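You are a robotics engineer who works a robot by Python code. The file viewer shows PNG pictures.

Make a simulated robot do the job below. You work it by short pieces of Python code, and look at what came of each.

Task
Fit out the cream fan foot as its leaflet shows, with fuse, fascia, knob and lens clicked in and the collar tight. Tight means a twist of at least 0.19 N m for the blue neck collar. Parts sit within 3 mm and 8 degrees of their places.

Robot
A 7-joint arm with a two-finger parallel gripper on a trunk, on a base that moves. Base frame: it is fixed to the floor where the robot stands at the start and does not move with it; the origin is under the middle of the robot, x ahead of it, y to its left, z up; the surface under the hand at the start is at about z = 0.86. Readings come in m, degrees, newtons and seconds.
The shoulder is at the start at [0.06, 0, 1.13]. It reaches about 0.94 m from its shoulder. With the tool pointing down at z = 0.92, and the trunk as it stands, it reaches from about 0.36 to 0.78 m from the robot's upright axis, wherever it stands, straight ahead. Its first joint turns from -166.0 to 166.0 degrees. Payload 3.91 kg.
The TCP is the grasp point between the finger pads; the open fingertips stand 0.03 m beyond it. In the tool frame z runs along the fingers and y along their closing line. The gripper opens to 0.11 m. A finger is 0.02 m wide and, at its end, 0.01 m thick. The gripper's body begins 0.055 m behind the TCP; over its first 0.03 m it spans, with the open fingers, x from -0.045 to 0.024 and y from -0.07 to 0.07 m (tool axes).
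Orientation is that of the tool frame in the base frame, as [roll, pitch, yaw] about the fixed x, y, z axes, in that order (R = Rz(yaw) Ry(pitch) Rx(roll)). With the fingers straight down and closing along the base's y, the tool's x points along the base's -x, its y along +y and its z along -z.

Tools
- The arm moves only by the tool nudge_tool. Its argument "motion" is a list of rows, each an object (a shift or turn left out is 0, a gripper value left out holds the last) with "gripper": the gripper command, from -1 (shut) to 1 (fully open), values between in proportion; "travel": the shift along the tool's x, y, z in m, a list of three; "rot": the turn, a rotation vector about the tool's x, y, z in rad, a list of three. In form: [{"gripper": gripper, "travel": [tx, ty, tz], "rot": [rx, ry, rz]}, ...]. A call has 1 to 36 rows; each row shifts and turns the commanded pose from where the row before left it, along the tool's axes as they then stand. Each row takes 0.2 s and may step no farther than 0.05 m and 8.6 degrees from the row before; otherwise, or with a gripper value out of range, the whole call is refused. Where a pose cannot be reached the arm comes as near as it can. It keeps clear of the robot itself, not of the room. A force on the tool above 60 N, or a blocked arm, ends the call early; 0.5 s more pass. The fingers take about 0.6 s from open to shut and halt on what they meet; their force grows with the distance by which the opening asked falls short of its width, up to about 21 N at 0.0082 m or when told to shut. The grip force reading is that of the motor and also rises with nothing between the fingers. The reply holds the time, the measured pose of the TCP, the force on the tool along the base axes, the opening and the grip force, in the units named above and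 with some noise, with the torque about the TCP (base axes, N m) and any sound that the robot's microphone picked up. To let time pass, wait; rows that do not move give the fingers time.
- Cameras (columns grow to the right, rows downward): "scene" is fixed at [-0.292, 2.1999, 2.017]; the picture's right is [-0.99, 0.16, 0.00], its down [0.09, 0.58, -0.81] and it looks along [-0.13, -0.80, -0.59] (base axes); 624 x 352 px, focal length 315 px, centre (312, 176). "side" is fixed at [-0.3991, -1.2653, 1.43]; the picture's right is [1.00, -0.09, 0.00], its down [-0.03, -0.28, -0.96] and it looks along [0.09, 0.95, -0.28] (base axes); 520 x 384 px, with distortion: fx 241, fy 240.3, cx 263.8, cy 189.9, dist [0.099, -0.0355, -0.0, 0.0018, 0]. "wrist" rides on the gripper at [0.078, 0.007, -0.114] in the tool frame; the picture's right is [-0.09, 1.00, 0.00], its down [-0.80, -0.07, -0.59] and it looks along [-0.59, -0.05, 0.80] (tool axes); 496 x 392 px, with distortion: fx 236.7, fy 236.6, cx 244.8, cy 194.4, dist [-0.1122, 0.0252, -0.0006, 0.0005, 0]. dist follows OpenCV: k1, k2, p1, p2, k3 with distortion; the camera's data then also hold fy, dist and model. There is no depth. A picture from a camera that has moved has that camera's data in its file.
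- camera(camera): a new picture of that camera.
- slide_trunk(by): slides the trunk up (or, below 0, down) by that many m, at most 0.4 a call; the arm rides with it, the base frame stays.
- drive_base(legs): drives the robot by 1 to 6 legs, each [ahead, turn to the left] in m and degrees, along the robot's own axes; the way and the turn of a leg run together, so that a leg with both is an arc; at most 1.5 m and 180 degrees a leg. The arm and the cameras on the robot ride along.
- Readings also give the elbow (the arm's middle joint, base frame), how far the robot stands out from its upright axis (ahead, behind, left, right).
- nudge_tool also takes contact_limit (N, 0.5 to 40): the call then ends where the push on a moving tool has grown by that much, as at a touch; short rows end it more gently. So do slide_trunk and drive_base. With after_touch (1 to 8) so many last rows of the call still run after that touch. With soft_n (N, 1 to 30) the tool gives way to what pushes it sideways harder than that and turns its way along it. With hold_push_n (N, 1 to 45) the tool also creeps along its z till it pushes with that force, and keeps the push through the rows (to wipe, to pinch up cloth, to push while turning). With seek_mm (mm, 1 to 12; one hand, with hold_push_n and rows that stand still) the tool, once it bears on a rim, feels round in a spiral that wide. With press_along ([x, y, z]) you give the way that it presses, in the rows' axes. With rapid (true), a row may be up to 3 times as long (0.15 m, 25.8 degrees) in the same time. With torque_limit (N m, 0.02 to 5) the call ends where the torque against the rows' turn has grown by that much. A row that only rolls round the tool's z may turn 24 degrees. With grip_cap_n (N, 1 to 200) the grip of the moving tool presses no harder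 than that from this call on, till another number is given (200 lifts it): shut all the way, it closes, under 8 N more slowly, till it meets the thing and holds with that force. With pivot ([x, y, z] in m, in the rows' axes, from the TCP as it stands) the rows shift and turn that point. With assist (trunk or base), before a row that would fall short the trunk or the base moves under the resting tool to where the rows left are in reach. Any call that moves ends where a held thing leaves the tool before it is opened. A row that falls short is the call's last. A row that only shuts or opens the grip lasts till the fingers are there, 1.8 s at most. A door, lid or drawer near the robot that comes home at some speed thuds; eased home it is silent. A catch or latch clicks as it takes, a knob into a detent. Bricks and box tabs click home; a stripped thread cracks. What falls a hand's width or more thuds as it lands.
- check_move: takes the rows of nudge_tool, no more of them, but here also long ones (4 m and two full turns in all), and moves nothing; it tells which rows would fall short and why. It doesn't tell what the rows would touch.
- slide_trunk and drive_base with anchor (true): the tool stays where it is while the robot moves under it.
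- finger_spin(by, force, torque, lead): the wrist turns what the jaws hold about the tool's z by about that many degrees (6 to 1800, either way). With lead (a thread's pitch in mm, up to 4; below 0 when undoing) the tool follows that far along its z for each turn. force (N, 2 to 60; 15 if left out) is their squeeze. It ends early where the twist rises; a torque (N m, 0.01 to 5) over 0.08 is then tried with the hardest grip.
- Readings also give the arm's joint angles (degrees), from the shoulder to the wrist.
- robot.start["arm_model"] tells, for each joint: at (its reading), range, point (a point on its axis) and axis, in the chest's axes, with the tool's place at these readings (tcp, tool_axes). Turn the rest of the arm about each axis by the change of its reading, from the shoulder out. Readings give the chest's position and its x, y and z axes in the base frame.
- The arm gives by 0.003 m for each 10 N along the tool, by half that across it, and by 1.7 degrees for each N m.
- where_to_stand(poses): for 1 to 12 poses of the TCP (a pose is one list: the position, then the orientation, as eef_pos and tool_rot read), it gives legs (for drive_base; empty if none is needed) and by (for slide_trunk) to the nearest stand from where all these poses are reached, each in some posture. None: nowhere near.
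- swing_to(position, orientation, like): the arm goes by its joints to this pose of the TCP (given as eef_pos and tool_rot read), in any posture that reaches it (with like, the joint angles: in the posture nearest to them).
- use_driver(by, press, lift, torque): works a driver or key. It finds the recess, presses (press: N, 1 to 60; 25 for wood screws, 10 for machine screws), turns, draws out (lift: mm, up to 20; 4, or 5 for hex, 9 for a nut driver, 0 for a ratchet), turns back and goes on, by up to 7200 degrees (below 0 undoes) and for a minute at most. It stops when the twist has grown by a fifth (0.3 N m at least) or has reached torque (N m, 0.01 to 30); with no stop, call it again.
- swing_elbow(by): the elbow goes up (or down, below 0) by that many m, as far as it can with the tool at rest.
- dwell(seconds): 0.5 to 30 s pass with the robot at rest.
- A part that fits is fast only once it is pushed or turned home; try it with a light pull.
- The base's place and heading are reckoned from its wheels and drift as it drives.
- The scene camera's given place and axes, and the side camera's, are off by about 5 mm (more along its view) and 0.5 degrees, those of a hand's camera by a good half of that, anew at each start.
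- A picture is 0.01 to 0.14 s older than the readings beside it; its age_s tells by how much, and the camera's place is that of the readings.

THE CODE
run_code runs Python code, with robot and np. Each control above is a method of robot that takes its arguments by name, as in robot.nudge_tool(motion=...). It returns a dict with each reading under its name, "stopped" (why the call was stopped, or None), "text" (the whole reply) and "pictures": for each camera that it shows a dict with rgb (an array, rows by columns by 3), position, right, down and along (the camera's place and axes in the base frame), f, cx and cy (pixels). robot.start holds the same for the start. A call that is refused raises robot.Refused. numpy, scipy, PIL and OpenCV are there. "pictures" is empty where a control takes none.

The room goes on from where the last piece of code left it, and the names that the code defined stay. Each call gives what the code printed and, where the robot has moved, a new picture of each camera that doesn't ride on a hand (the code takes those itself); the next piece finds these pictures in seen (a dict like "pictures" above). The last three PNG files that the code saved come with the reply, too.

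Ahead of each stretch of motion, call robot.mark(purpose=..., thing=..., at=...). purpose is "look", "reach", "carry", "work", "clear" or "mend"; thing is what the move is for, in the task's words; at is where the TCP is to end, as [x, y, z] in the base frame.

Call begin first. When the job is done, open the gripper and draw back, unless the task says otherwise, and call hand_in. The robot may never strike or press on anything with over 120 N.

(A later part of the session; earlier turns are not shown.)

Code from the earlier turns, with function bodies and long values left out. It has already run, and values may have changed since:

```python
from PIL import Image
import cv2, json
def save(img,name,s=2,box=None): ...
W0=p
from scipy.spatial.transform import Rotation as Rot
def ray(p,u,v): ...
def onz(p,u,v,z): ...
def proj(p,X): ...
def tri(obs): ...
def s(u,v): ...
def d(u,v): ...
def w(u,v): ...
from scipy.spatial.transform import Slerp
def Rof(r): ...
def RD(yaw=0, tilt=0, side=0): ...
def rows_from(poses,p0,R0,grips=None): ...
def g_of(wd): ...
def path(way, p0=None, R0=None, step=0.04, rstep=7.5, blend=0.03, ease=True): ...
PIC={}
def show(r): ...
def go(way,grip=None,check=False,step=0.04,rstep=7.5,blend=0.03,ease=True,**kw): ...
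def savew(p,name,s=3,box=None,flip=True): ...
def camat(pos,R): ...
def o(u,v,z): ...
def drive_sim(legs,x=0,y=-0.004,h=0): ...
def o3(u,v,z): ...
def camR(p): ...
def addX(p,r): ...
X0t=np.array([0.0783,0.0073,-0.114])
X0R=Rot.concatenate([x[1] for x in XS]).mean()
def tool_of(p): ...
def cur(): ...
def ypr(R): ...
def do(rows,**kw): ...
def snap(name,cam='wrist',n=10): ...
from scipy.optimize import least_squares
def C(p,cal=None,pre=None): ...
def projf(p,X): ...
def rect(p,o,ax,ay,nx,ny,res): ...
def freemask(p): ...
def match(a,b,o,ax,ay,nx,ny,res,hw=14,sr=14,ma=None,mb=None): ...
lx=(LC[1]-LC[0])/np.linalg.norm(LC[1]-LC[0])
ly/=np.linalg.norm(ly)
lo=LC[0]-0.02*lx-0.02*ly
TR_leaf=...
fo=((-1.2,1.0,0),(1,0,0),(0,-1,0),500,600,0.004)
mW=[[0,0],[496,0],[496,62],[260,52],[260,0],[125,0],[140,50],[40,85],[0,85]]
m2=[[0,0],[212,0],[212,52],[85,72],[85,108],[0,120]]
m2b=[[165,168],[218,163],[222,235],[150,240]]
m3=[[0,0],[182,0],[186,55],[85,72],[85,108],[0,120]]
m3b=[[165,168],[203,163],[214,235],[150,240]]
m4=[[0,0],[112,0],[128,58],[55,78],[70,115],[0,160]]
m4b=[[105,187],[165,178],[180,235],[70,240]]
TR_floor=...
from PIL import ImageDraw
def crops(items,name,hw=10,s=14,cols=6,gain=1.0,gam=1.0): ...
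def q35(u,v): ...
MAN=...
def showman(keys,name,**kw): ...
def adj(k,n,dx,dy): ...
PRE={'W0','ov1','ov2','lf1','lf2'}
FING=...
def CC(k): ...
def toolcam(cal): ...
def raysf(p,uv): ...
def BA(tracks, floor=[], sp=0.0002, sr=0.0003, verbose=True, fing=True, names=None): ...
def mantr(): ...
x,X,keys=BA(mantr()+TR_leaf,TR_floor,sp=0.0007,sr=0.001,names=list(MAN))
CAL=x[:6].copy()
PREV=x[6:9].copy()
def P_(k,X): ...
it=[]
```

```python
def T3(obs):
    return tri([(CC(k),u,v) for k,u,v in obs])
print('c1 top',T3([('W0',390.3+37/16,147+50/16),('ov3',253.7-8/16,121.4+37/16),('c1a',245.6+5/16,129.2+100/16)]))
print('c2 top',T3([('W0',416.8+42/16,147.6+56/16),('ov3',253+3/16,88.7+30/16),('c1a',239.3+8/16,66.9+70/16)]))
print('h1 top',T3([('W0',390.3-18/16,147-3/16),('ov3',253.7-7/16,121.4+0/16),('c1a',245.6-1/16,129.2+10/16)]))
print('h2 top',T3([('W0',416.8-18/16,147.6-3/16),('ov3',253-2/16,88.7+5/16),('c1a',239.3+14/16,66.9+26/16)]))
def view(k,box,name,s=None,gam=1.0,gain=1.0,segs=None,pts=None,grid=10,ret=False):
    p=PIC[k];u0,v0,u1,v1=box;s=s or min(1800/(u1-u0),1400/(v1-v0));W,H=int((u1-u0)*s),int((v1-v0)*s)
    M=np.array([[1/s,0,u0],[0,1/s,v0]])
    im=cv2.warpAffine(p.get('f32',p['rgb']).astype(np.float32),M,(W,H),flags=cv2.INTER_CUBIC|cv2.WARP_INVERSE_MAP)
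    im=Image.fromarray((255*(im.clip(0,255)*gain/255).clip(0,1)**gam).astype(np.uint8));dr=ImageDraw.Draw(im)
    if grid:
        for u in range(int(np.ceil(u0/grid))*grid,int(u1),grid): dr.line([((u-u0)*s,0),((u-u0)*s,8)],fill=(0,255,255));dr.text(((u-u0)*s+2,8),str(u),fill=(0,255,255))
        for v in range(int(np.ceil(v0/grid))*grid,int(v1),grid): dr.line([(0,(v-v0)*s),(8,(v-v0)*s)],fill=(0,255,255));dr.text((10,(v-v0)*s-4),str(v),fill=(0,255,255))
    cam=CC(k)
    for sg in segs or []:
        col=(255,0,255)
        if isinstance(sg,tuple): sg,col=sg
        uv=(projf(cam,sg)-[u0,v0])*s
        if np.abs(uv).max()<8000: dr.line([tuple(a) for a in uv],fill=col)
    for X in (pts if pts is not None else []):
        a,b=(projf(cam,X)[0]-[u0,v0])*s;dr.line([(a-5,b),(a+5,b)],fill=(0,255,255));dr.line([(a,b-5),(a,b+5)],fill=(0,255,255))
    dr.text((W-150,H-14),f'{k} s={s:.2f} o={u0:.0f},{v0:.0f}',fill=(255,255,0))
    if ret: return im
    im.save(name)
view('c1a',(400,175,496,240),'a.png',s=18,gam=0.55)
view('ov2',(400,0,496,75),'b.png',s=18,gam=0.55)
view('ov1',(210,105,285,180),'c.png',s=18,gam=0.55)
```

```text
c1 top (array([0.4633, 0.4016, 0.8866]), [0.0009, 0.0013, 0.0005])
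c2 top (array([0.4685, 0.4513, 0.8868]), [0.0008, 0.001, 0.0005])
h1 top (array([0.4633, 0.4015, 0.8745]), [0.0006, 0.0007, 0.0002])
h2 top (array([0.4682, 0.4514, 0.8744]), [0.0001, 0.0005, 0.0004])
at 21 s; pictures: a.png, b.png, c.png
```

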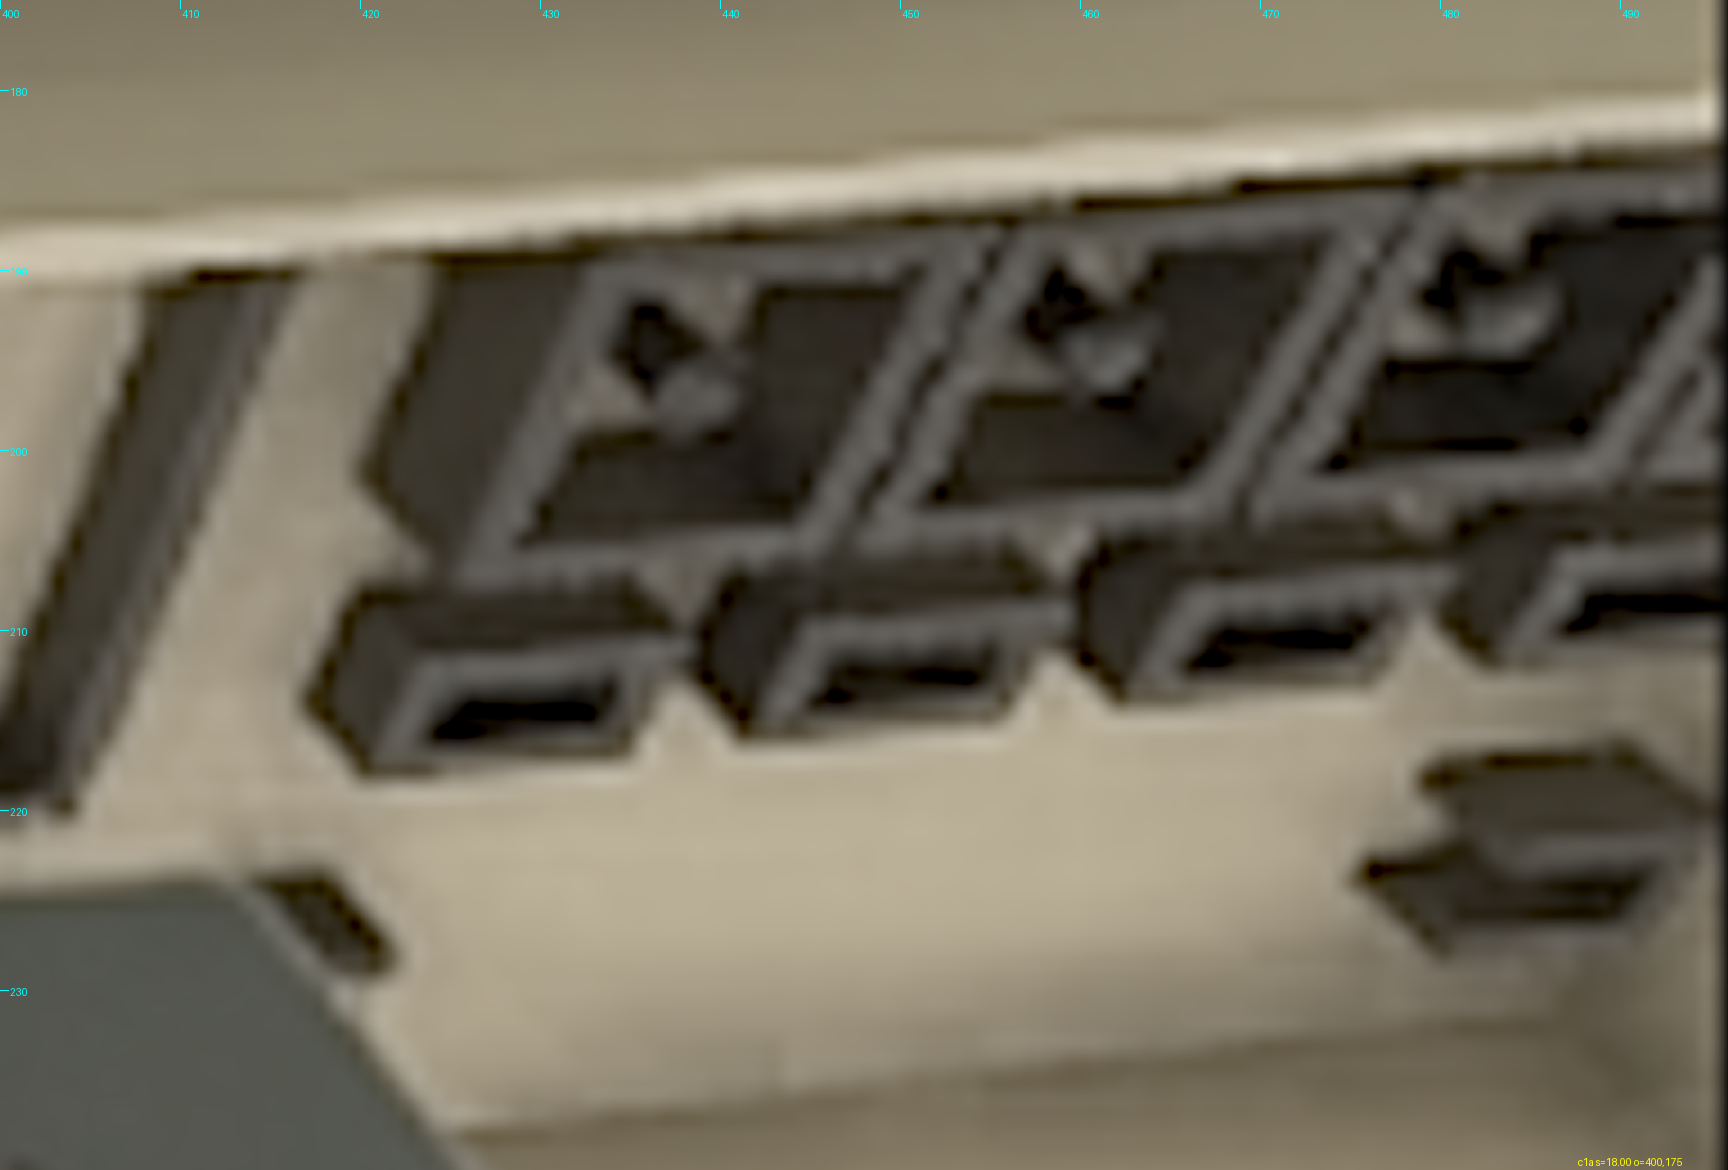

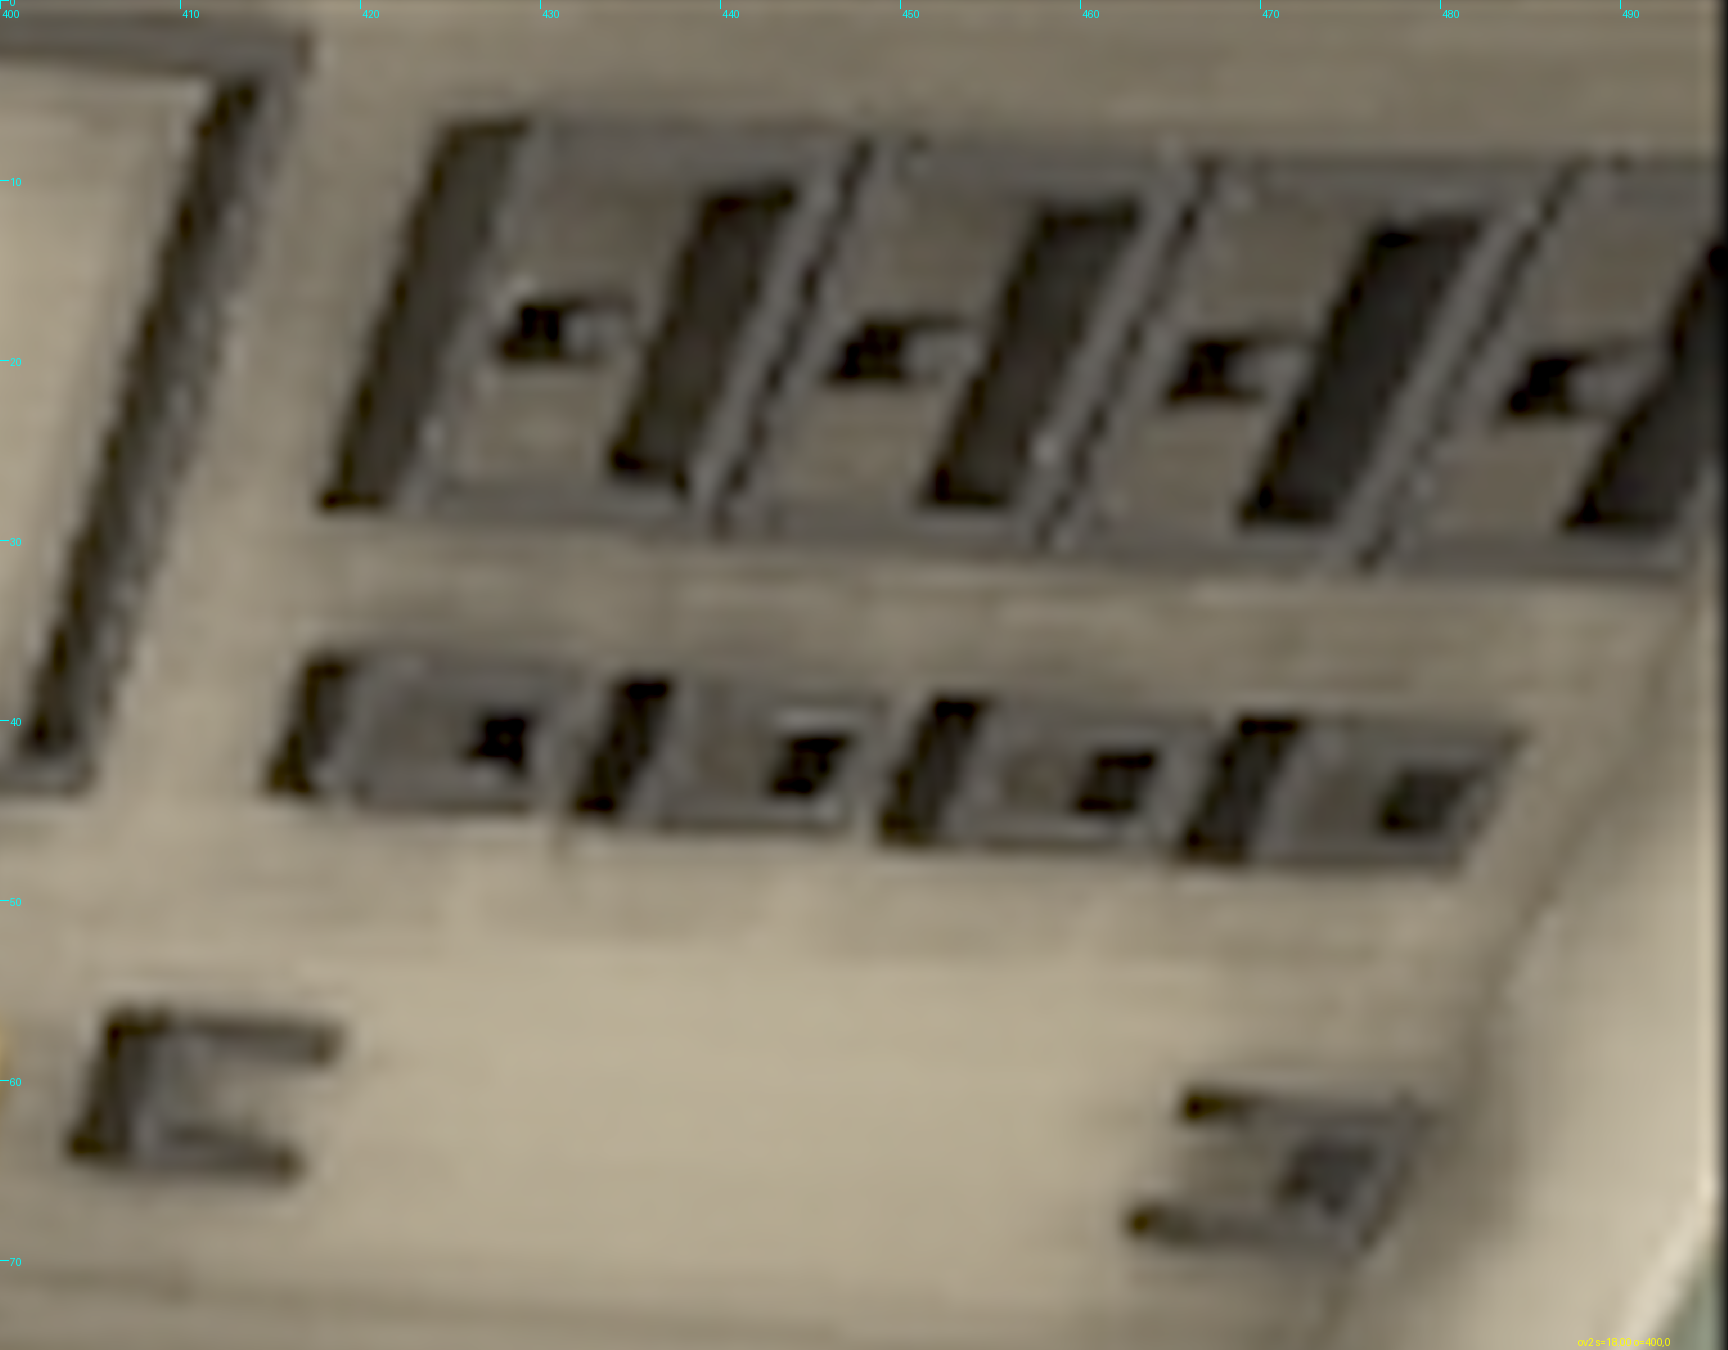

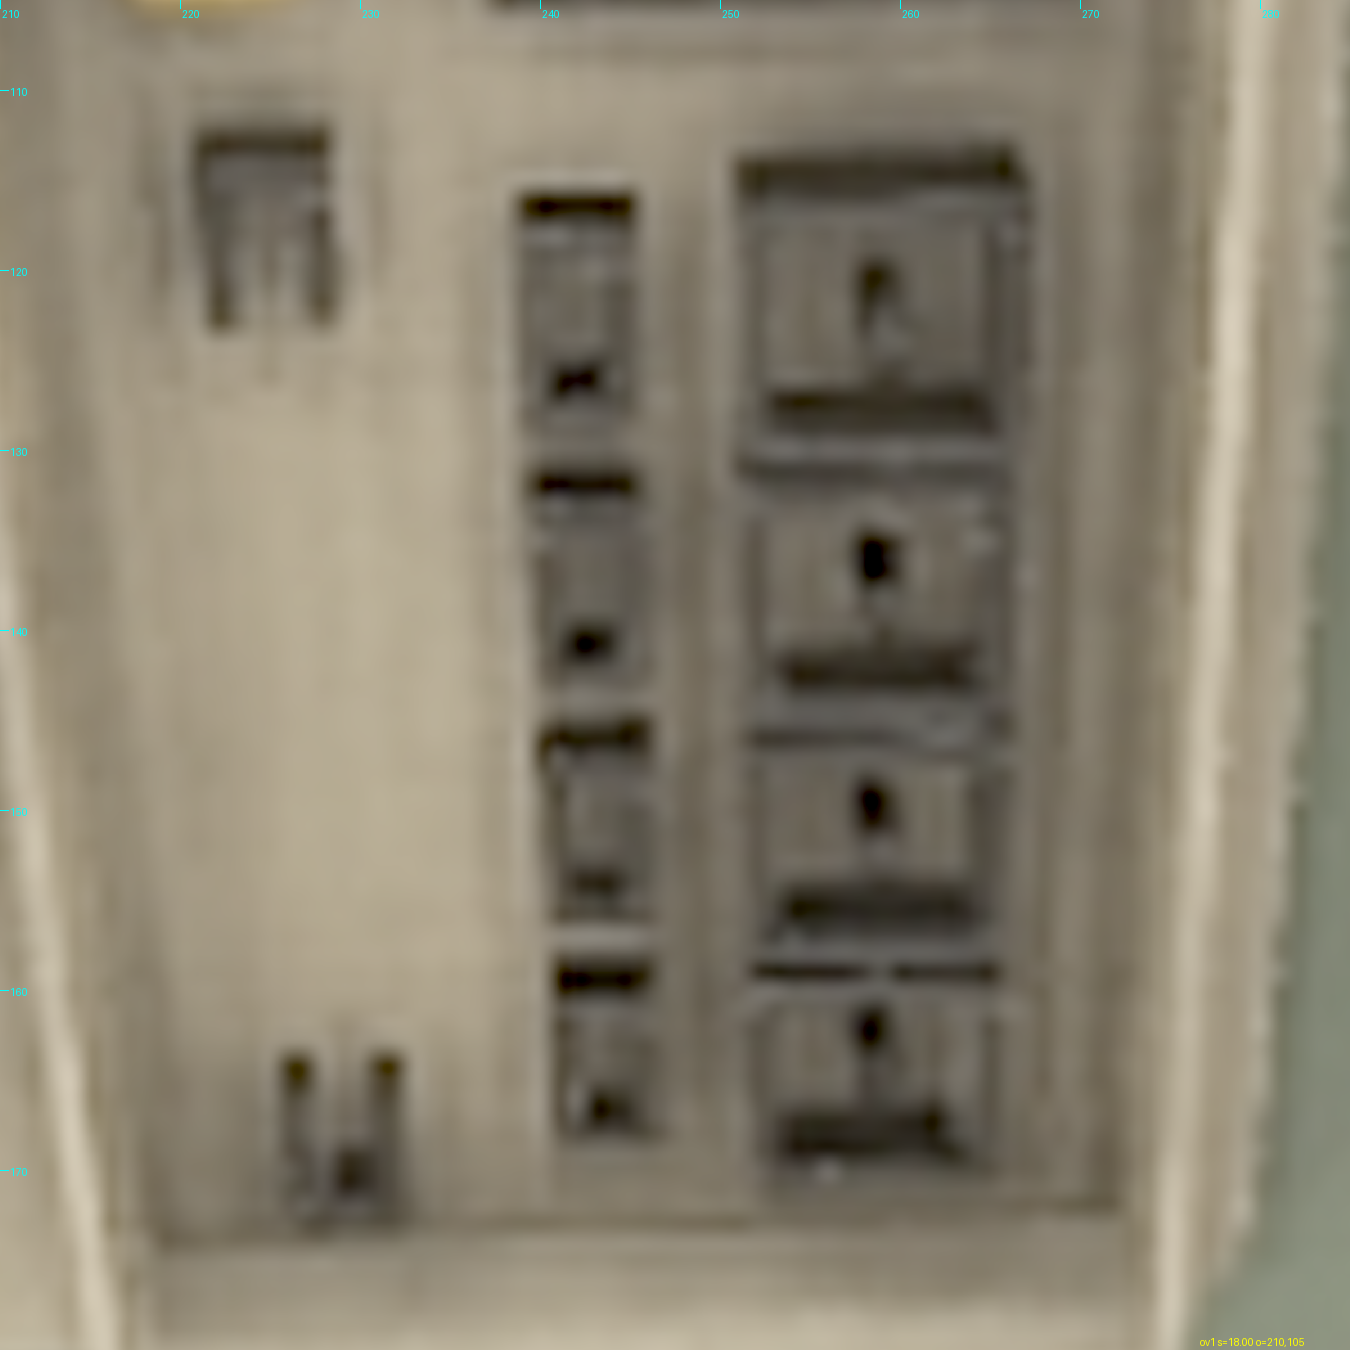

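```python
MAN['slotAt']={'c1a':(420.2,218.2),'ov2':(417.5,44.5),'ov1':(238.7,117.2)}
MAN['slotAb']={'c1a':(416.8,214.0),'ov2':(414.5,44.2),'ov1':(238.7,115.6)}
MAN['wellAt']={'c1a':(424.5,207.2),'ov2':(421.3,28.5),'ov1':(250.8,116.0)}
MAN['wellAb']={'c1a':(419.8,201.5),'ov2':(417.5,28.3),'ov1':(250.8,113.6)}
MAN['pinA']={'c1a':(438.6,197.0),'ov2':(433.3,18.4),'ov1':(259.2,123.2)}
MAN['pinB']={'c1a':(461.5,195.0),'ov2':(452.3,19.5),'ov1':(259.0,138.6)}
MAN['pinC']={'c1a':(483.6,192.8),'ov2':(470.8,20.5),'ov1':(258.8,152.4)}
MAN['forkDb']={'c1a':(474.8,223.8),'ov2':(462.3,68.8),'ov1':(225.5,163.5)}
x,X,keys=BA(mantr()+TR_leaf,TR_floor,sp=0.0007,sr=0.001,names=list(MAN))
def hgt(k,b,t,zb):
    B=onz(CC(k),*b,zb);o_,w_=ray(CC(k),*t);s_=((B-o_)[:2]@w_[:2])/(w_[:2]@w_[:2]);return (o_+s_*w_)[2]-zb
for k in ['c1a','ov2']: print(k,hgt(k,MAN['slotAb'][k],MAN['slotAt'][k],0.877),hgt(k,MAN['wellAb'][k],MAN['wellAt'][k],0.877))
```

```text
cal mm [-0.6292 -0.7085  6.288 ] +- [0.5074 0.3178 1.0773] deg [-0.1678  0.0324  0.2841] +- [0.0912 0.0911 0.0872]
pre [-0.0037  0.0039  0.0027] finger [ 0.06    0.2846  2.5263 -0.2975] rms 0.3236814861847612 cost 65.41801412037493 195
   W0 [-0.73  0.34  0.2 ] [0.02 0.02 0.03] rms 0.12 6
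   c1a [-0.06  0.66  0.23] [-0.01  0.06  0.  ] rms 0.26 24
   lf1 [ 0.48 -0.71 -0.23] [-0.    0.   -0.02] rms 0.08 47
   lf2 [-0.02  0.84  0.46] [ 0.01 -0.01  0.02] rms 0.03 35
   ov1 [-1.04  0.43 -0.11] [-0.    0.03  0.01] rms 0.32 32
   ov2 [ 1.32 -0.9   0.04] [-0.03 -0.06 -0.04] rms 0.19 15
   ov3 [ 0.06 -0.67 -0.56] [ 0.01 -0.02 -0.  ] rms 0.63 36
rimA [0.5559 0.233  0.9045] 0.37
rimB [0.5643 0.339  0.9066] 0.5
rimC [0.7601 0.3221 0.9064] 0.09
rimD [0.7497 0.2157 0.9073] 0.32
peg1 [0.5278 0.3956 0.8759] 0.3
peg2 [0.5331 0.4451 0.8745] 0.19
peg3 [0.5379 0.4947 0.8743] 0.21
peg4 [0.5429 0.5447 0.8748] 0.29
fhole [0.5568 0.0131 0.878 ] 0.12
fcor [0.4926 0.0597 0.8793] 0.7
shaft [0.677  0.0951 0.9126] 0.01
lens [0.4382 0.4961 0.8825] 0.34
redc [0.5024 0.3606 0.9093] 0.07
slotAt [0.6389 0.2724 0.8891] 0.38
slotAb [0.6393 0.2722 0.8818] 0.24
wellAt [0.6378 0.291  0.8912] 0.27
wellAb [0.6382 0.2912 0.8817] 0.22
pinA [0.6509 0.3022 0.8908] 0.25
pinB [0.6773 0.2997 0.891 ] 0.25
pinC [0.7034 0.2973 0.8906] 0.22
forkDb [0.7252 0.2369 0.8815] 0.35
c1a 0.0073012316292200286 0.009760721388616611
ov2 0.0069743130853643365 0.008452734776499438
at 21 s; pictures: none, as the robot has not moved
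```

```python
CAL=x[:6].copy();PREV=x[6:9].copy()
for i in range(4):
    r=robot.dwell(seconds=0.5);e,R=cur();print(r['eef_pos'],r['tool_rot'],r['ft_force'],e,ypr(R),r['joint angles'])
```

```text
[0.4628, 0.4011, 0.9661] [179.9, 0.1, 84.5] [0.0, 0.5, 0.1] [0.4622 0.4006 0.9661] [-95.4914   0.2473  -0.2397] [-21.2, 24.2, 5.3, 127.7, -5.0, 28.2, 123.7]
[0.4626, 0.3988, 0.9661] [180.0, 0.1, 84.5] [0.4, 0.3, -0.7] [0.4606 0.4003 0.9656] [-95.5855   0.1807  -0.1967] [-21.1, 24.2, 5.3, 127.8, -5.0, 28.2, 123.6]
[0.4626, 0.3988, 0.9661] [180.0, 0.1, 84.5] [-0.2, -0.2, 0.2] [0.4606 0.4003 0.9656] [-95.5877   0.1784  -0.1967] [-21.1, 24.2, 5.3, 127.8, -5.0, 28.2, 123.6]
[0.4626, 0.3988, 0.9661] [180.0, 0.1, 84.5] [0.2, 0.0, -0.3] [0.4606 0.4003 0.9656] [-95.5881   0.1752  -0.2001] [-21.1, 24.2, 5.3, 127.8, -5.0, 28.2, 123.6]
at 23 s; pictures: scene, side
```

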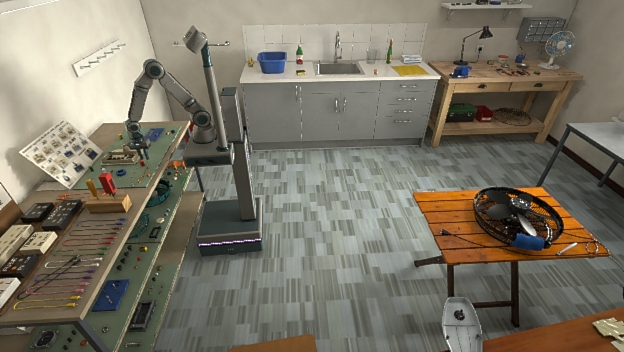

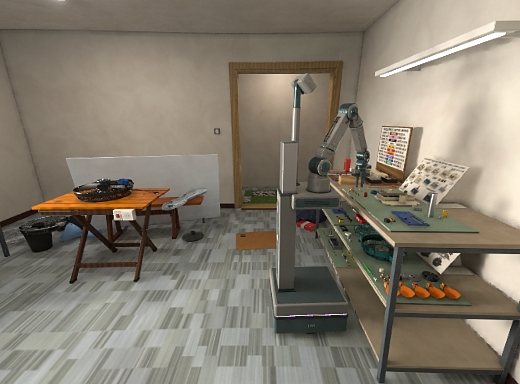

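```python
p=snap('c1b')
def shift(a,b,box):
    u0,v0,u1,v1=box
    A=PIC[a]['f32'][v0:v1,u0:u1].mean(2);B=PIC[b]['f32'][v0:v1,u0:u1].mean(2)
    M=np.eye(2,3,dtype=np.float32);cc,M=cv2.findTransformECC(A,B,M,cv2.MOTION_TRANSLATION);return M[:,2],cc
for box in [(225,45,260,95),(228,110,262,148),(165,0,205,35),(380,0,480,95),(30,20,110,70)]: print(shift('c1a','c1b',box))
for X in [(0.4633,0.4016,0.8866),(0.4685,0.4513,0.8868)]: print(P_('c1b',X)-P_('c1a',X))
```

```text
(array([-0.1032, -1.2372], dtype=float32), 0.9277705998900768)
(array([ 0.0965, -0.8365], dtype=float32), 0.9774006460169514)
(array([-0.2428, -1.2486], dtype=float32), 0.9357170611345952)
(array([ 0.2243, -1.1189], dtype=float32), 0.993479363717066)
(array([-0.0331, -0.0568], dtype=float32), 0.9646778394566349)
[ 1.9573 -0.3058]
[ 2.1153 -0.4844]
at 23 s; pictures: none, as the robot has not moved
```

```python
LM={n:X[i] for i,n in enumerate(MAN)}
def track(a,b,Xp,hw=7,sr=5,uva=None):
    # warp the patch of picture a through the level plane at Xp into picture b's view, and find it there
    ca,cb=CC(a),CC(b);ua=projf(ca,Xp)[0] if uva is None else np.array(uva);X0=onz(ca,*ua,Xp[2]);ub=projf(cb,X0)[0]
    S=4;g=np.arange(-(hw+sr)*S,(hw+sr)*S+1)/S;U,V=np.meshgrid(ub[0]+g,ub[1]+g)
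    if U.min()<-sr or V.min()<-sr or U.max()>495+sr: return None
    B=cv2.remap(PIC[b].get('f32',PIC[b]['rgb']).astype(np.float32),U.astype(np.float32),V.astype(np.float32),cv2.INTER_CUBIC,borderMode=cv2.BORDER_REPLICATE)
    U=U[sr*S:-sr*S,sr*S:-sr*S];V=V[sr*S:-sr*S,sr*S:-sr*S]
    D=raysf(cb,np.c_[U.ravel(),V.ravel()])@np.stack([cb['right'],cb['down'],cb['along']]);W=cb['position']+D*((Xp[2]-cb['position'][2])/D[:,2:])
    uv=projf(ca,W).astype(np.float32).reshape(*U.shape,2)
    A=cv2.remap(PIC[a].get('f32',PIC[a]['rgb']).astype(np.float32),uv[...,0],uv[...,1],cv2.INTER_CUBIC,borderMode=cv2.BORDER_REPLICATE)
    c=cv2.matchTemplate(cv2.GaussianBlur(np.sqrt(B.clip(0)),(0,0),2),cv2.GaussianBlur(np.sqrt(A.clip(0)),(0,0),2),cv2.TM_CCOEFF_NORMED);j,i=np.unravel_index(c.argmax(),c.shape)
    if min(i,j)<1 or max(i,j)>c.shape[0]-2: return None
    dx=0.5*(c[j,i-1]-c[j,i+1])/(c[j,i-1]-2*c[j,i]+c[j,i+1]);dy=0.5*(c[j-1,i]-c[j+1,i])/(c[j-1,i]-2*c[j,i]+c[j+1,i])
    return (ub[0]+(i+dx)/S-sr,ub[1]+(j+dy)/S-sr),c.max()
MAN['h1']={'W0':(390.3-18/16,147-3/16),'ov3':(253.7-7/16,121.4),'c1a':(245.6-1/16,129.2+10/16)};LM['h1']=np.array([0.4633,0.4015,0.8745])
MAN['h2']={'W0':(416.8-18/16,147.6-3/16),'ov3':(253-2/16,88.7+5/16),'c1a':(239.3+14/16,66.9+26/16)};LM['h2']=np.array([0.4682,0.4514,0.8744])
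def addtracks(a,b,names=None,thr=0.85,**kw):
    for n in names or list(MAN):
        if a in MAN[n] and n in LM:
            t=track(a,b,LM[n],uva=MAN[n][a],**kw)
            if t and t[1]>thr: MAN[n][b]=t[0]
            else: print('lost',n,t)
addtracks('c1a','c1b')
DP={}
def solve(verbose=True,names=False):
    global CAL,PREV,FG
    DP.clear()
    ks=[k for k in MAN if len(MAN[k])>1]
    x,X,keys=BA([[(n,*uv) for n,uv in MAN[k].items()] for k in ks]+TR_leaf,TR_floor,sp=0.0009,sr=0.0012,names=ks if names else None,verbose=verbose)
    CAL=x[:6].copy();PREV=x[6:9].copy();FG=x[9:13].copy()
    for i,n in enumerate(ks): LM[n]=X[i]
    for i,k in enumerate(keys): DP[k]=x[13+6*i:19+6*i].copy()
def CC(k):
    q=C(k,CAL,PREV if k in PRE else None)
    if k in DP:
        q['position']=q['position']+DP[k][:3];Rr=Rot.from_rotvec(DP[k][3:])
        for a in ['right','down','along']: q[a]=Rr.apply(q[a])
    return q
def tcp(k):
    q=CC(k);R=camR(q)*X0R.inv()*Rot.from_rotvec(CAL[3:6]).inv();return q['position']-R.apply(X0t+CAL[:3]),R
solve()
e,R=tcp('c1b');print(e,ypr(R),LM['h1'],LM['h2'])
print('c1 top',T3([('W0',390.3+37/16,147+50/16),('ov3',253.7-8/16,121.4+37/16),('c1a',245.6+5/16,129.2+100/16)]))
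```

```text
Traceback (most recent call last):
  File "code25", line 1, in <module>
    LM={n:X[i] for i,n in enumerate(MAN)}
          ~^^^
IndexError: tuple index out of range
at 23 s; pictures: none, as the robot has not moved
```

```python
MAN['h1']={'W0':(390.3-18/16,147-3/16),'ov3':(253.7-7/16,121.4),'c1a':(245.6-1/16,129.2+10/16)}
MAN['h2']={'W0':(416.8-18/16,147.6-3/16),'ov3':(253-2/16,88.7+5/16),'c1a':(239.3+14/16,66.9+26/16)}
MAN['c1top']={'W0':(390.3+37/16,147+50/16),'ov3':(253.7-8/16,121.4+37/16),'c1a':(245.6+5/16,129.2+100/16)}
MAN['c2top']={'W0':(416.8+42/16,147.6+56/16),'ov3':(253+3/16,88.7+30/16),'c1a':(239.3+8/16,66.9+70/16)}
LM={};DP={}
def track(a,b,Xp,hw=7,sr=5,uva=None):
    ca,cb=CC(a),CC(b);ua=projf(ca,Xp)[0] if uva is None else np.array(uva);X0=onz(ca,*ua,Xp[2]);ub=projf(cb,X0)[0]
    S=4;g=np.arange(-(hw+sr)*S,(hw+sr)*S+1)/S;U,V=np.meshgrid(ub[0]+g,ub[1]+g)
    if U.min()<-sr or V.min()<-sr or U.max()>495+sr or V.max()>250: return None
    B=cv2.remap(PIC[b].get('f32',PIC[b]['rgb']).astype(np.float32),U.astype(np.float32),V.astype(np.float32),cv2.INTER_CUBIC,borderMode=cv2.BORDER_REPLICATE)
    U=U[sr*S:-sr*S,sr*S:-sr*S];V=V[sr*S:-sr*S,sr*S:-sr*S]
    D=raysf(cb,np.c_[U.ravel(),V.ravel()])@np.stack([cb['right'],cb['down'],cb['along']]);W=cb['position']+D*((Xp[2]-cb['position'][2])/D[:,2:])
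    uv=projf(ca,W).astype(np.float32).reshape(*U.shape,2)
    A=cv2.remap(PIC[a].get('f32',PIC[a]['rgb']).astype(np.float32),uv[...,0],uv[...,1],cv2.INTER_CUBIC,borderMode=cv2.BORDER_REPLICATE)
    c=cv2.matchTemplate(cv2.GaussianBlur(np.sqrt(B.clip(0)),(0,0),2),cv2.GaussianBlur(np.sqrt(A.clip(0)),(0,0),2),cv2.TM_CCOEFF_NORMED);j,i=np.unravel_index(c.argmax(),c.shape)
    if min(i,j)<1 or max(i,j)>c.shape[0]-2: return None
    dx=0.5*(c[j,i-1]-c[j,i+1])/(c[j,i-1]-2*c[j,i]+c[j,i+1]);dy=0.5*(c[j-1,i]-c[j+1,i])/(c[j-1,i]-2*c[j,i]+c[j+1,i])
    return (ub[0]+(i+dx)/S-sr,ub[1]+(j+dy)/S-sr),c.max()
def addtracks(a,b,names=None,thr=0.85,**kw):
    for n in names or list(MAN):
        if a in MAN[n] and n in LM:
            t=track(a,b,LM[n],uva=MAN[n][a],**kw)
            if t and t[1]>thr: MAN[n][b]=t[0]
            else: print('lost',n,t and round(float(t[1]),2),end='; ')
def solve(verbose=True,names=False):
    global CAL,PREV,FG
    DP.clear()
    ks=[k for k in MAN if len(MAN[k])>1]
    x,X,keys=BA([[(n,*uv) for n,uv in MAN[k].items()] for k in ks]+TR_leaf,TR_floor,sp=0.0009,sr=0.0012,names=ks if names else None,verbose=verbose)
    CAL=x[:6].copy();PREV=x[6:9].copy();FG=x[9:13].copy()
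    for i,n in enumerate(ks): LM[n]=X[i]
    for i,k in enumerate(keys): DP[k]=x[13+6*i:19+6*i].copy()
def CC(k):
    q=C(k,CAL,PREV if k in PRE else None)
    if k in DP:
        q['position']=q['position']+DP[k][:3];Rr=Rot.from_rotvec(DP[k][3:])
        for a in ['right','down','along']: q[a]=Rr.apply(q[a])
    return q
def tcp(k):
    q=CC(k);R=camR(q)*X0R.inv()*Rot.from_rotvec(CAL[3:6]).inv();return q['position']-R.apply(X0t+CAL[:3]),R
solve(False)
addtracks('c1a','c1b')
solve()
e,R=tcp('c1b');print(e,ypr(R),tcp('c1a')[0]);print({k:LM[k] for k in ['h1','h2','c1top','c2top','slotAt','slotAb','wellAt']})
```

```text
cal mm [-0.6083 -0.6479  6.0202] +- [0.5212 0.3419 1.1765] deg [-0.1344  0.0168  0.2774] +- [0.0991 0.0985 0.0944]
pre [-0.0041  0.0039  0.0018] finger [ 0.053  -0.0223  2.5169 -0.298 ] rms 0.3038833958799019 cost 66.65743802271288 224
   W0 [-0.95  0.35  0.2 ] [0.02 0.03 0.03] rms 0.14 10
   c1a [-0.46  0.65  0.06] [-0.01  0.07 -0.02] rms 0.24 28
   c1b [0.66 0.17 0.36] [-0.02 -0.03  0.04] rms 0.13 17
   lf1 [ 0.68 -0.65 -0.29] [ 0.    0.   -0.02] rms 0.08 47
   lf2 [-0.02  0.93  0.51] [ 0.01 -0.01  0.02] rms 0.03 35
   ov1 [-1.23  0.42 -0.21] [-0.    0.03  0.01] rms 0.32 32
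   ov2 [ 1.53 -1.05 -0.13] [-0.04 -0.05 -0.03] rms 0.19 15
   ov3 [-0.19 -0.82 -0.52] [ 0.03 -0.02 -0.02] rms 0.6 40
[0.4613 0.4004 0.966 ] [-95.5488   0.207   -0.2224] [0.4615 0.401  0.9659]
{'h1': array([0.4625, 0.4018, 0.8748]), 'h2': array([0.4676, 0.4517, 0.8748]), 'c1top': array([0.4626, 0.4016, 0.8872]), 'c2top': array([0.4675, 0.4515, 0.8873]), 'slotAt': array([0.6386, 0.2721, 0.8889]), 'slotAb': array([0.639 , 0.272 , 0.8816]), 'wellAt': array([0.6374, 0.2908, 0.8911])}
at 23 s; pictures: none, as the robot has not moved
```

```python
ZR={'travel':[0,0,0],'rot':[0,0,0]}
EST={}
def mv(way,frm=None,grip=None,still=1,step=0.04,rstep=7.5,blend=0.03,ease=True,tail=None,check=False,gfrom=0,**kw):
    p0,R0=(tcp(frm) if isinstance(frm,str) else frm) if frm is not None else cur()
    ps=path(way,p0,R0,step,rstep,blend,ease)
    if tail: ps+=path(tail[0],*ps[-1],step=tail[1],ease=False)
    gs=None if grip is None else [g_of(grip) if i>=gfrom else None for i in range(len(ps))]
    rows=rows_from(ps,p0,R0,gs)+[dict(ZR) for i in range(still)]
    if check: print(len(rows),robot.check_move(motion=rows)['text']);return
    EST['cmd']=ps[-1]
    return do(rows,**kw)
def fingers(k,w=None):
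    e,R=tcp(k);w=PIC[k]['w'] if w is None else w;out=[]
    for s_ in (-1,1):
        y=s_*(w+FG[2])/2;hw=0.01+FG[3]
        out.append((e+R.apply([[hw,y,0.01],[hw,y,0.03+FG[1]],[-hw,y,0.03+FG[1]],[-hw,y,0.01]]),(0,255,255)))
    return out
def boxw(c,sx,sy,z0,z1,yaw,col=(255,0,255)):
    Rz=Rot.from_euler('z',yaw,degrees=True);q=np.array([[-1,-1],[1,-1],[1,1],[-1,1],[-1,-1]])*[sx/2,sy/2]
    P=Rz.apply(np.c_[q,np.zeros(5)])+[c[0],c[1],0];out=[(P+[0,0,z1],col)]
    if z0 is not None: out+=[(P+[0,0,z0],col)]+[(np.array([a+[0,0,z0],a+[0,0,z1]]),col) for a in P[:4]]
    return out
robot.mark(purpose='reach',thing='brass contact 1',at=[0.4626,0.4016,0.910])
r=mv([((0.4626,0.4016,0.9105),RD(-95.7))],frm='c1b',grip=0.014,step=0.02)
p=snap('c1c')
addtracks('c1b','c1c',['h2','c2top','peg1','peg2','rimB'],thr=0.8);solve(False);e,R=tcp('c1c');print(e,ypr(R),LM['c1top'])
view('c1c',(195,120,295,210),'a.png',gam=0.7,segs=fingers('c1c')+boxw(LM['c1top'],0.004,0.012,0.869,LM['c1top'][2],-5.7))
view('c1c',(0,0,496,260),'b.png',gam=0.8,pts=list(LM.values()),grid=50)
```

```text
clock=24.3 eef_pos=[0.4645, 0.4014, 0.9083] tool_rot=[-179.6, -0.3, 84.6] ft_force=[0.2, 0.8, -0.6] torque=[0.0, 0.01, 0.01] gripper_width=0.014 finger_force=0.1  
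    joint angles: [-22.0, 32.8, 4.2, 127.5, -5.2, 20.1, 123.6]
    joints allow a turn about the tool's z of: [110.0, -350.0]
    true [0.4634 0.4024 0.9092] [-95.46  -0.31   0.3 ]
lost rimB None; [0.4632 0.4028 0.9088] [-95.5176  -0.3037   0.2968] [0.4627 0.4015 0.8876]
at 24 s; pictures: scene, side, a.png, b.png
```

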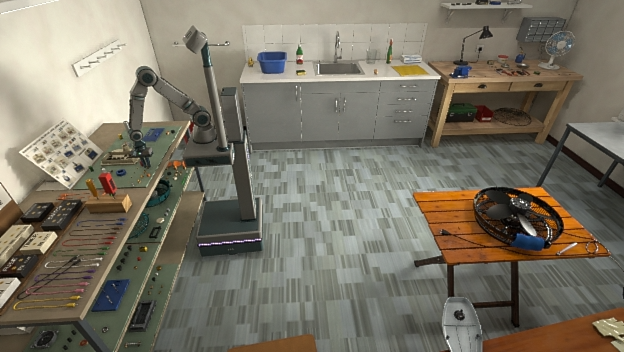

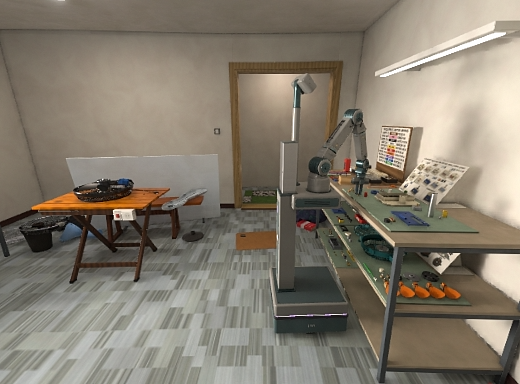

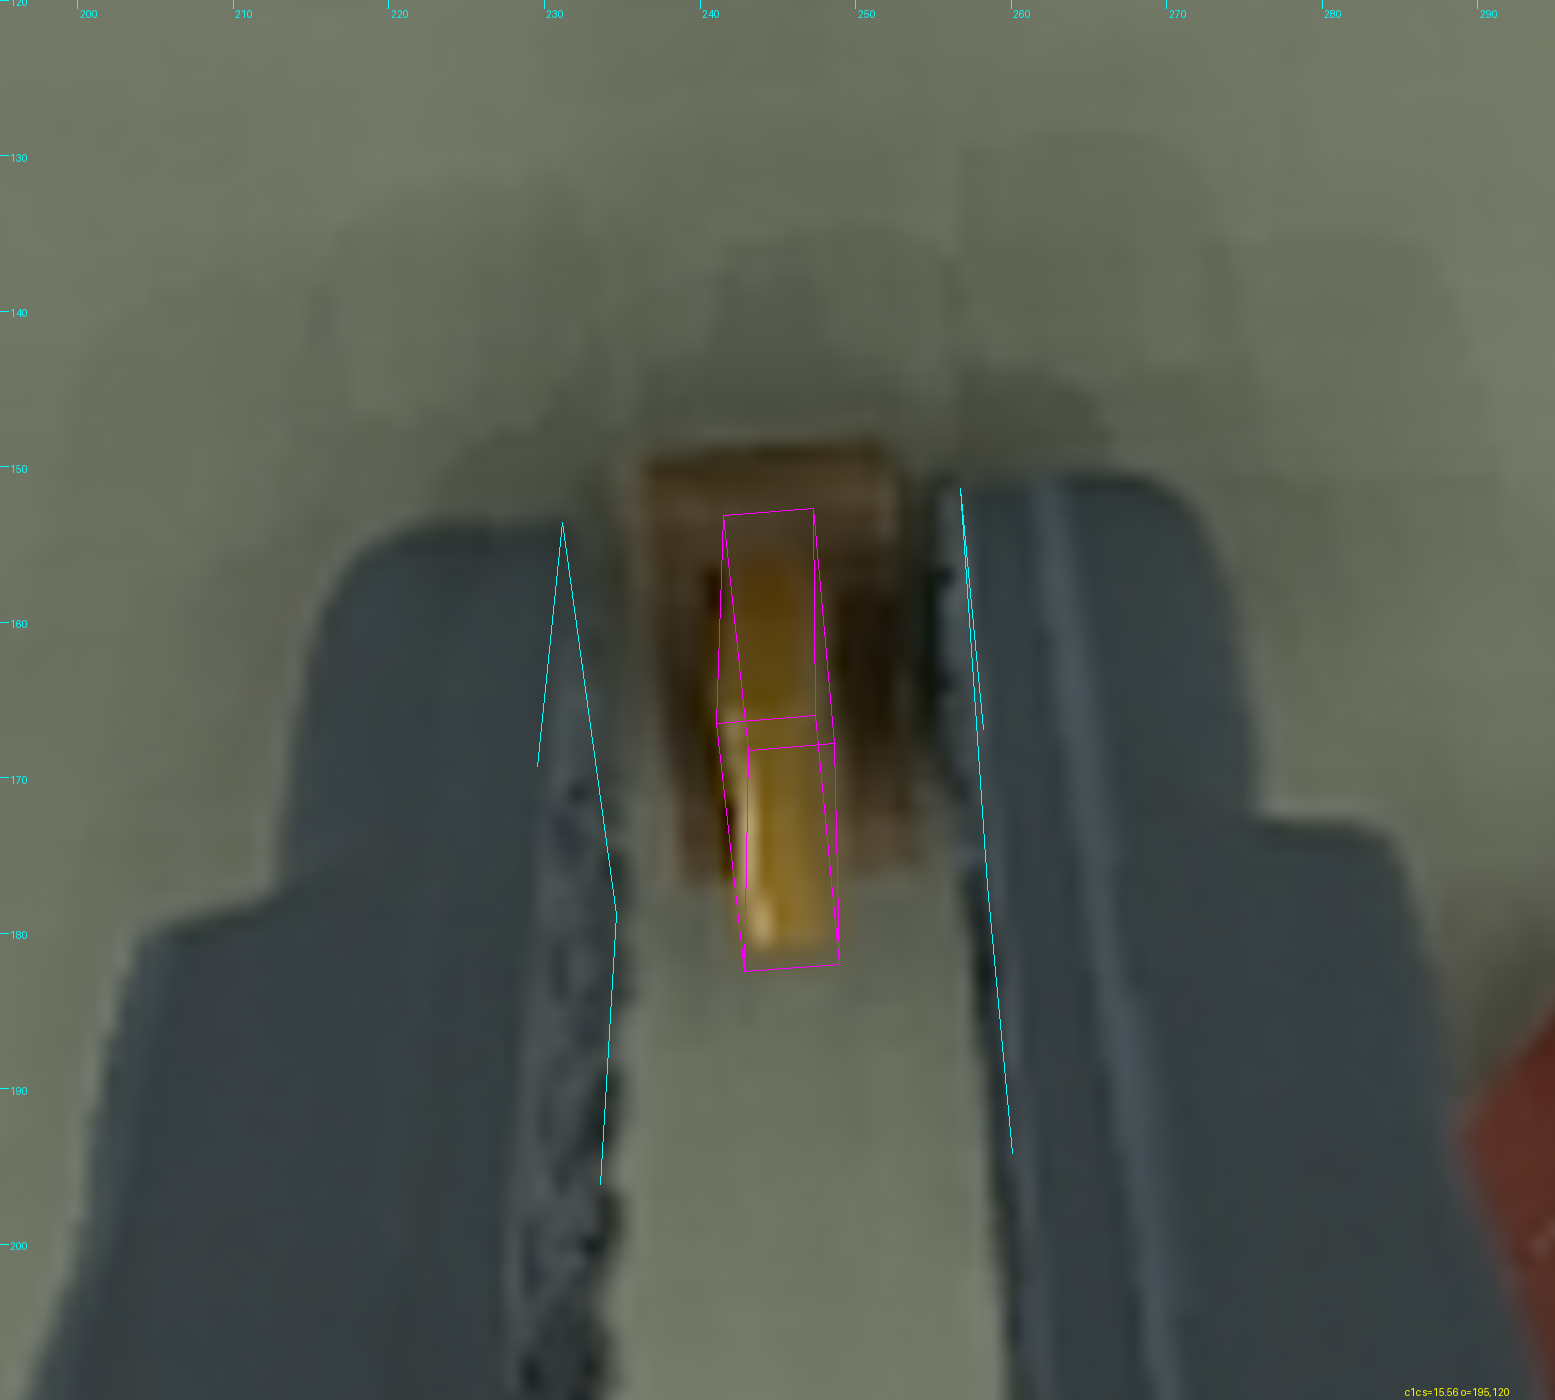

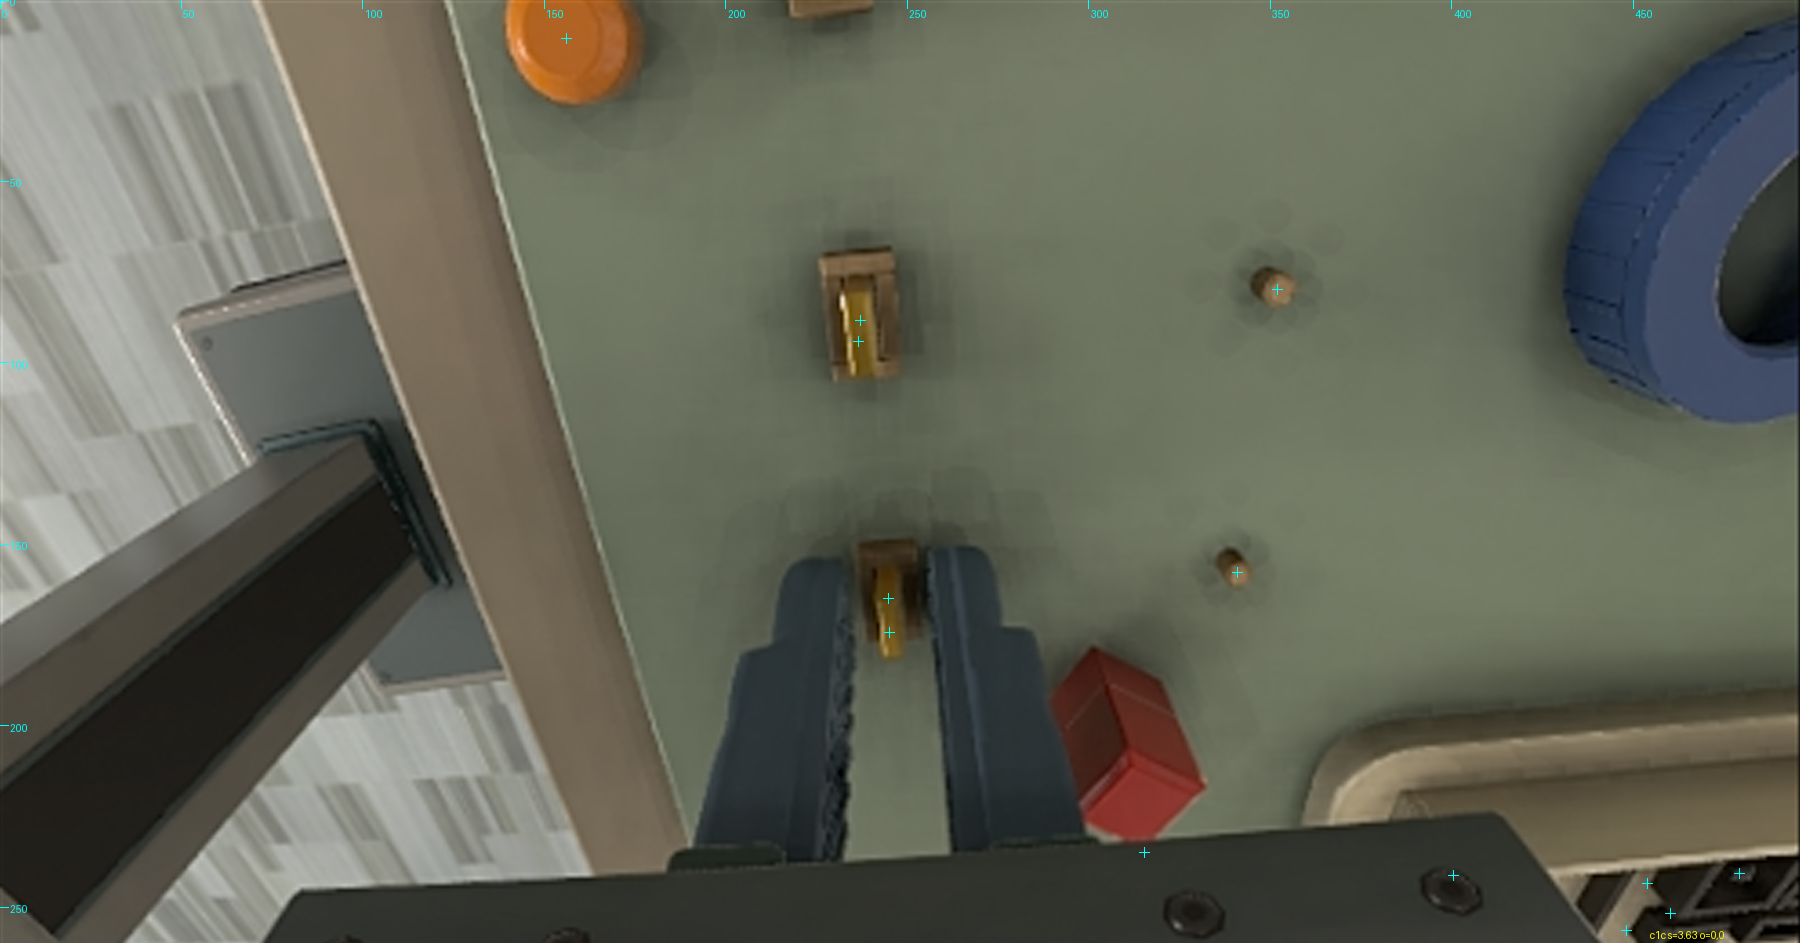

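```python
def relrows(dp,R0,R1=None,n=1,grip=None):
    R1=R0 if R1 is None else R1;sl=Slerp([0,1],Rot.concatenate([R0,R1]))
    ps=[(np.array(dp)*(i+1)/n,sl((i+1)/n)) for i in range(n)]
    return rows_from(ps,np.zeros(3),R0,None if grip is None else [g_of(grip)]*n)
e,R=tcp('c1c')
robot.mark(purpose='reach',thing='brass contact 1',at=[0.4627,0.4017,0.910])
r=do(relrows([-0.0004,-0.0008,0.0010],R,RD(-95.6),grip=0.009)+[{'gripper':-1}])
p=snap('c1d')
addtracks('c1c','c1d',['h2','c2top','peg1','peg2'],thr=0.8);solve(False);e,R=tcp('c1d');print(e,ypr(R),LM['c1top'])
view('c1d',(195,120,295,210),'a.png',gam=0.7,segs=fingers('c1d')+boxw(LM['c1top'],0.004,0.012,0.869,LM['c1top'][2],-5.7))
```

```text
clock=25.0 eef_pos=[0.4644, 0.402, 0.9089] tool_rot=[179.9, -0.1, 84.2] ft_force=[0.6, 2.7, 0.0] torque=[0.11, 0.0, 0.02] gripper_width=0.0029 finger_force=21.3  
    joint angles: [-22.8, 32.5, 3.5, 127.8, -5.3, 19.7, 124.3]
    joints allow a turn about the tool's z of: [110.0, -350.0]
    true [0.4624 0.4007 0.9085] [-95.82   0.11   0.04]
lost h2 None; [0.4628 0.4023 0.9091] [-95.8591   0.1294   0.0454] [0.4626 0.4011 0.8872]
at 25 s; pictures: scene, side, a.png
```

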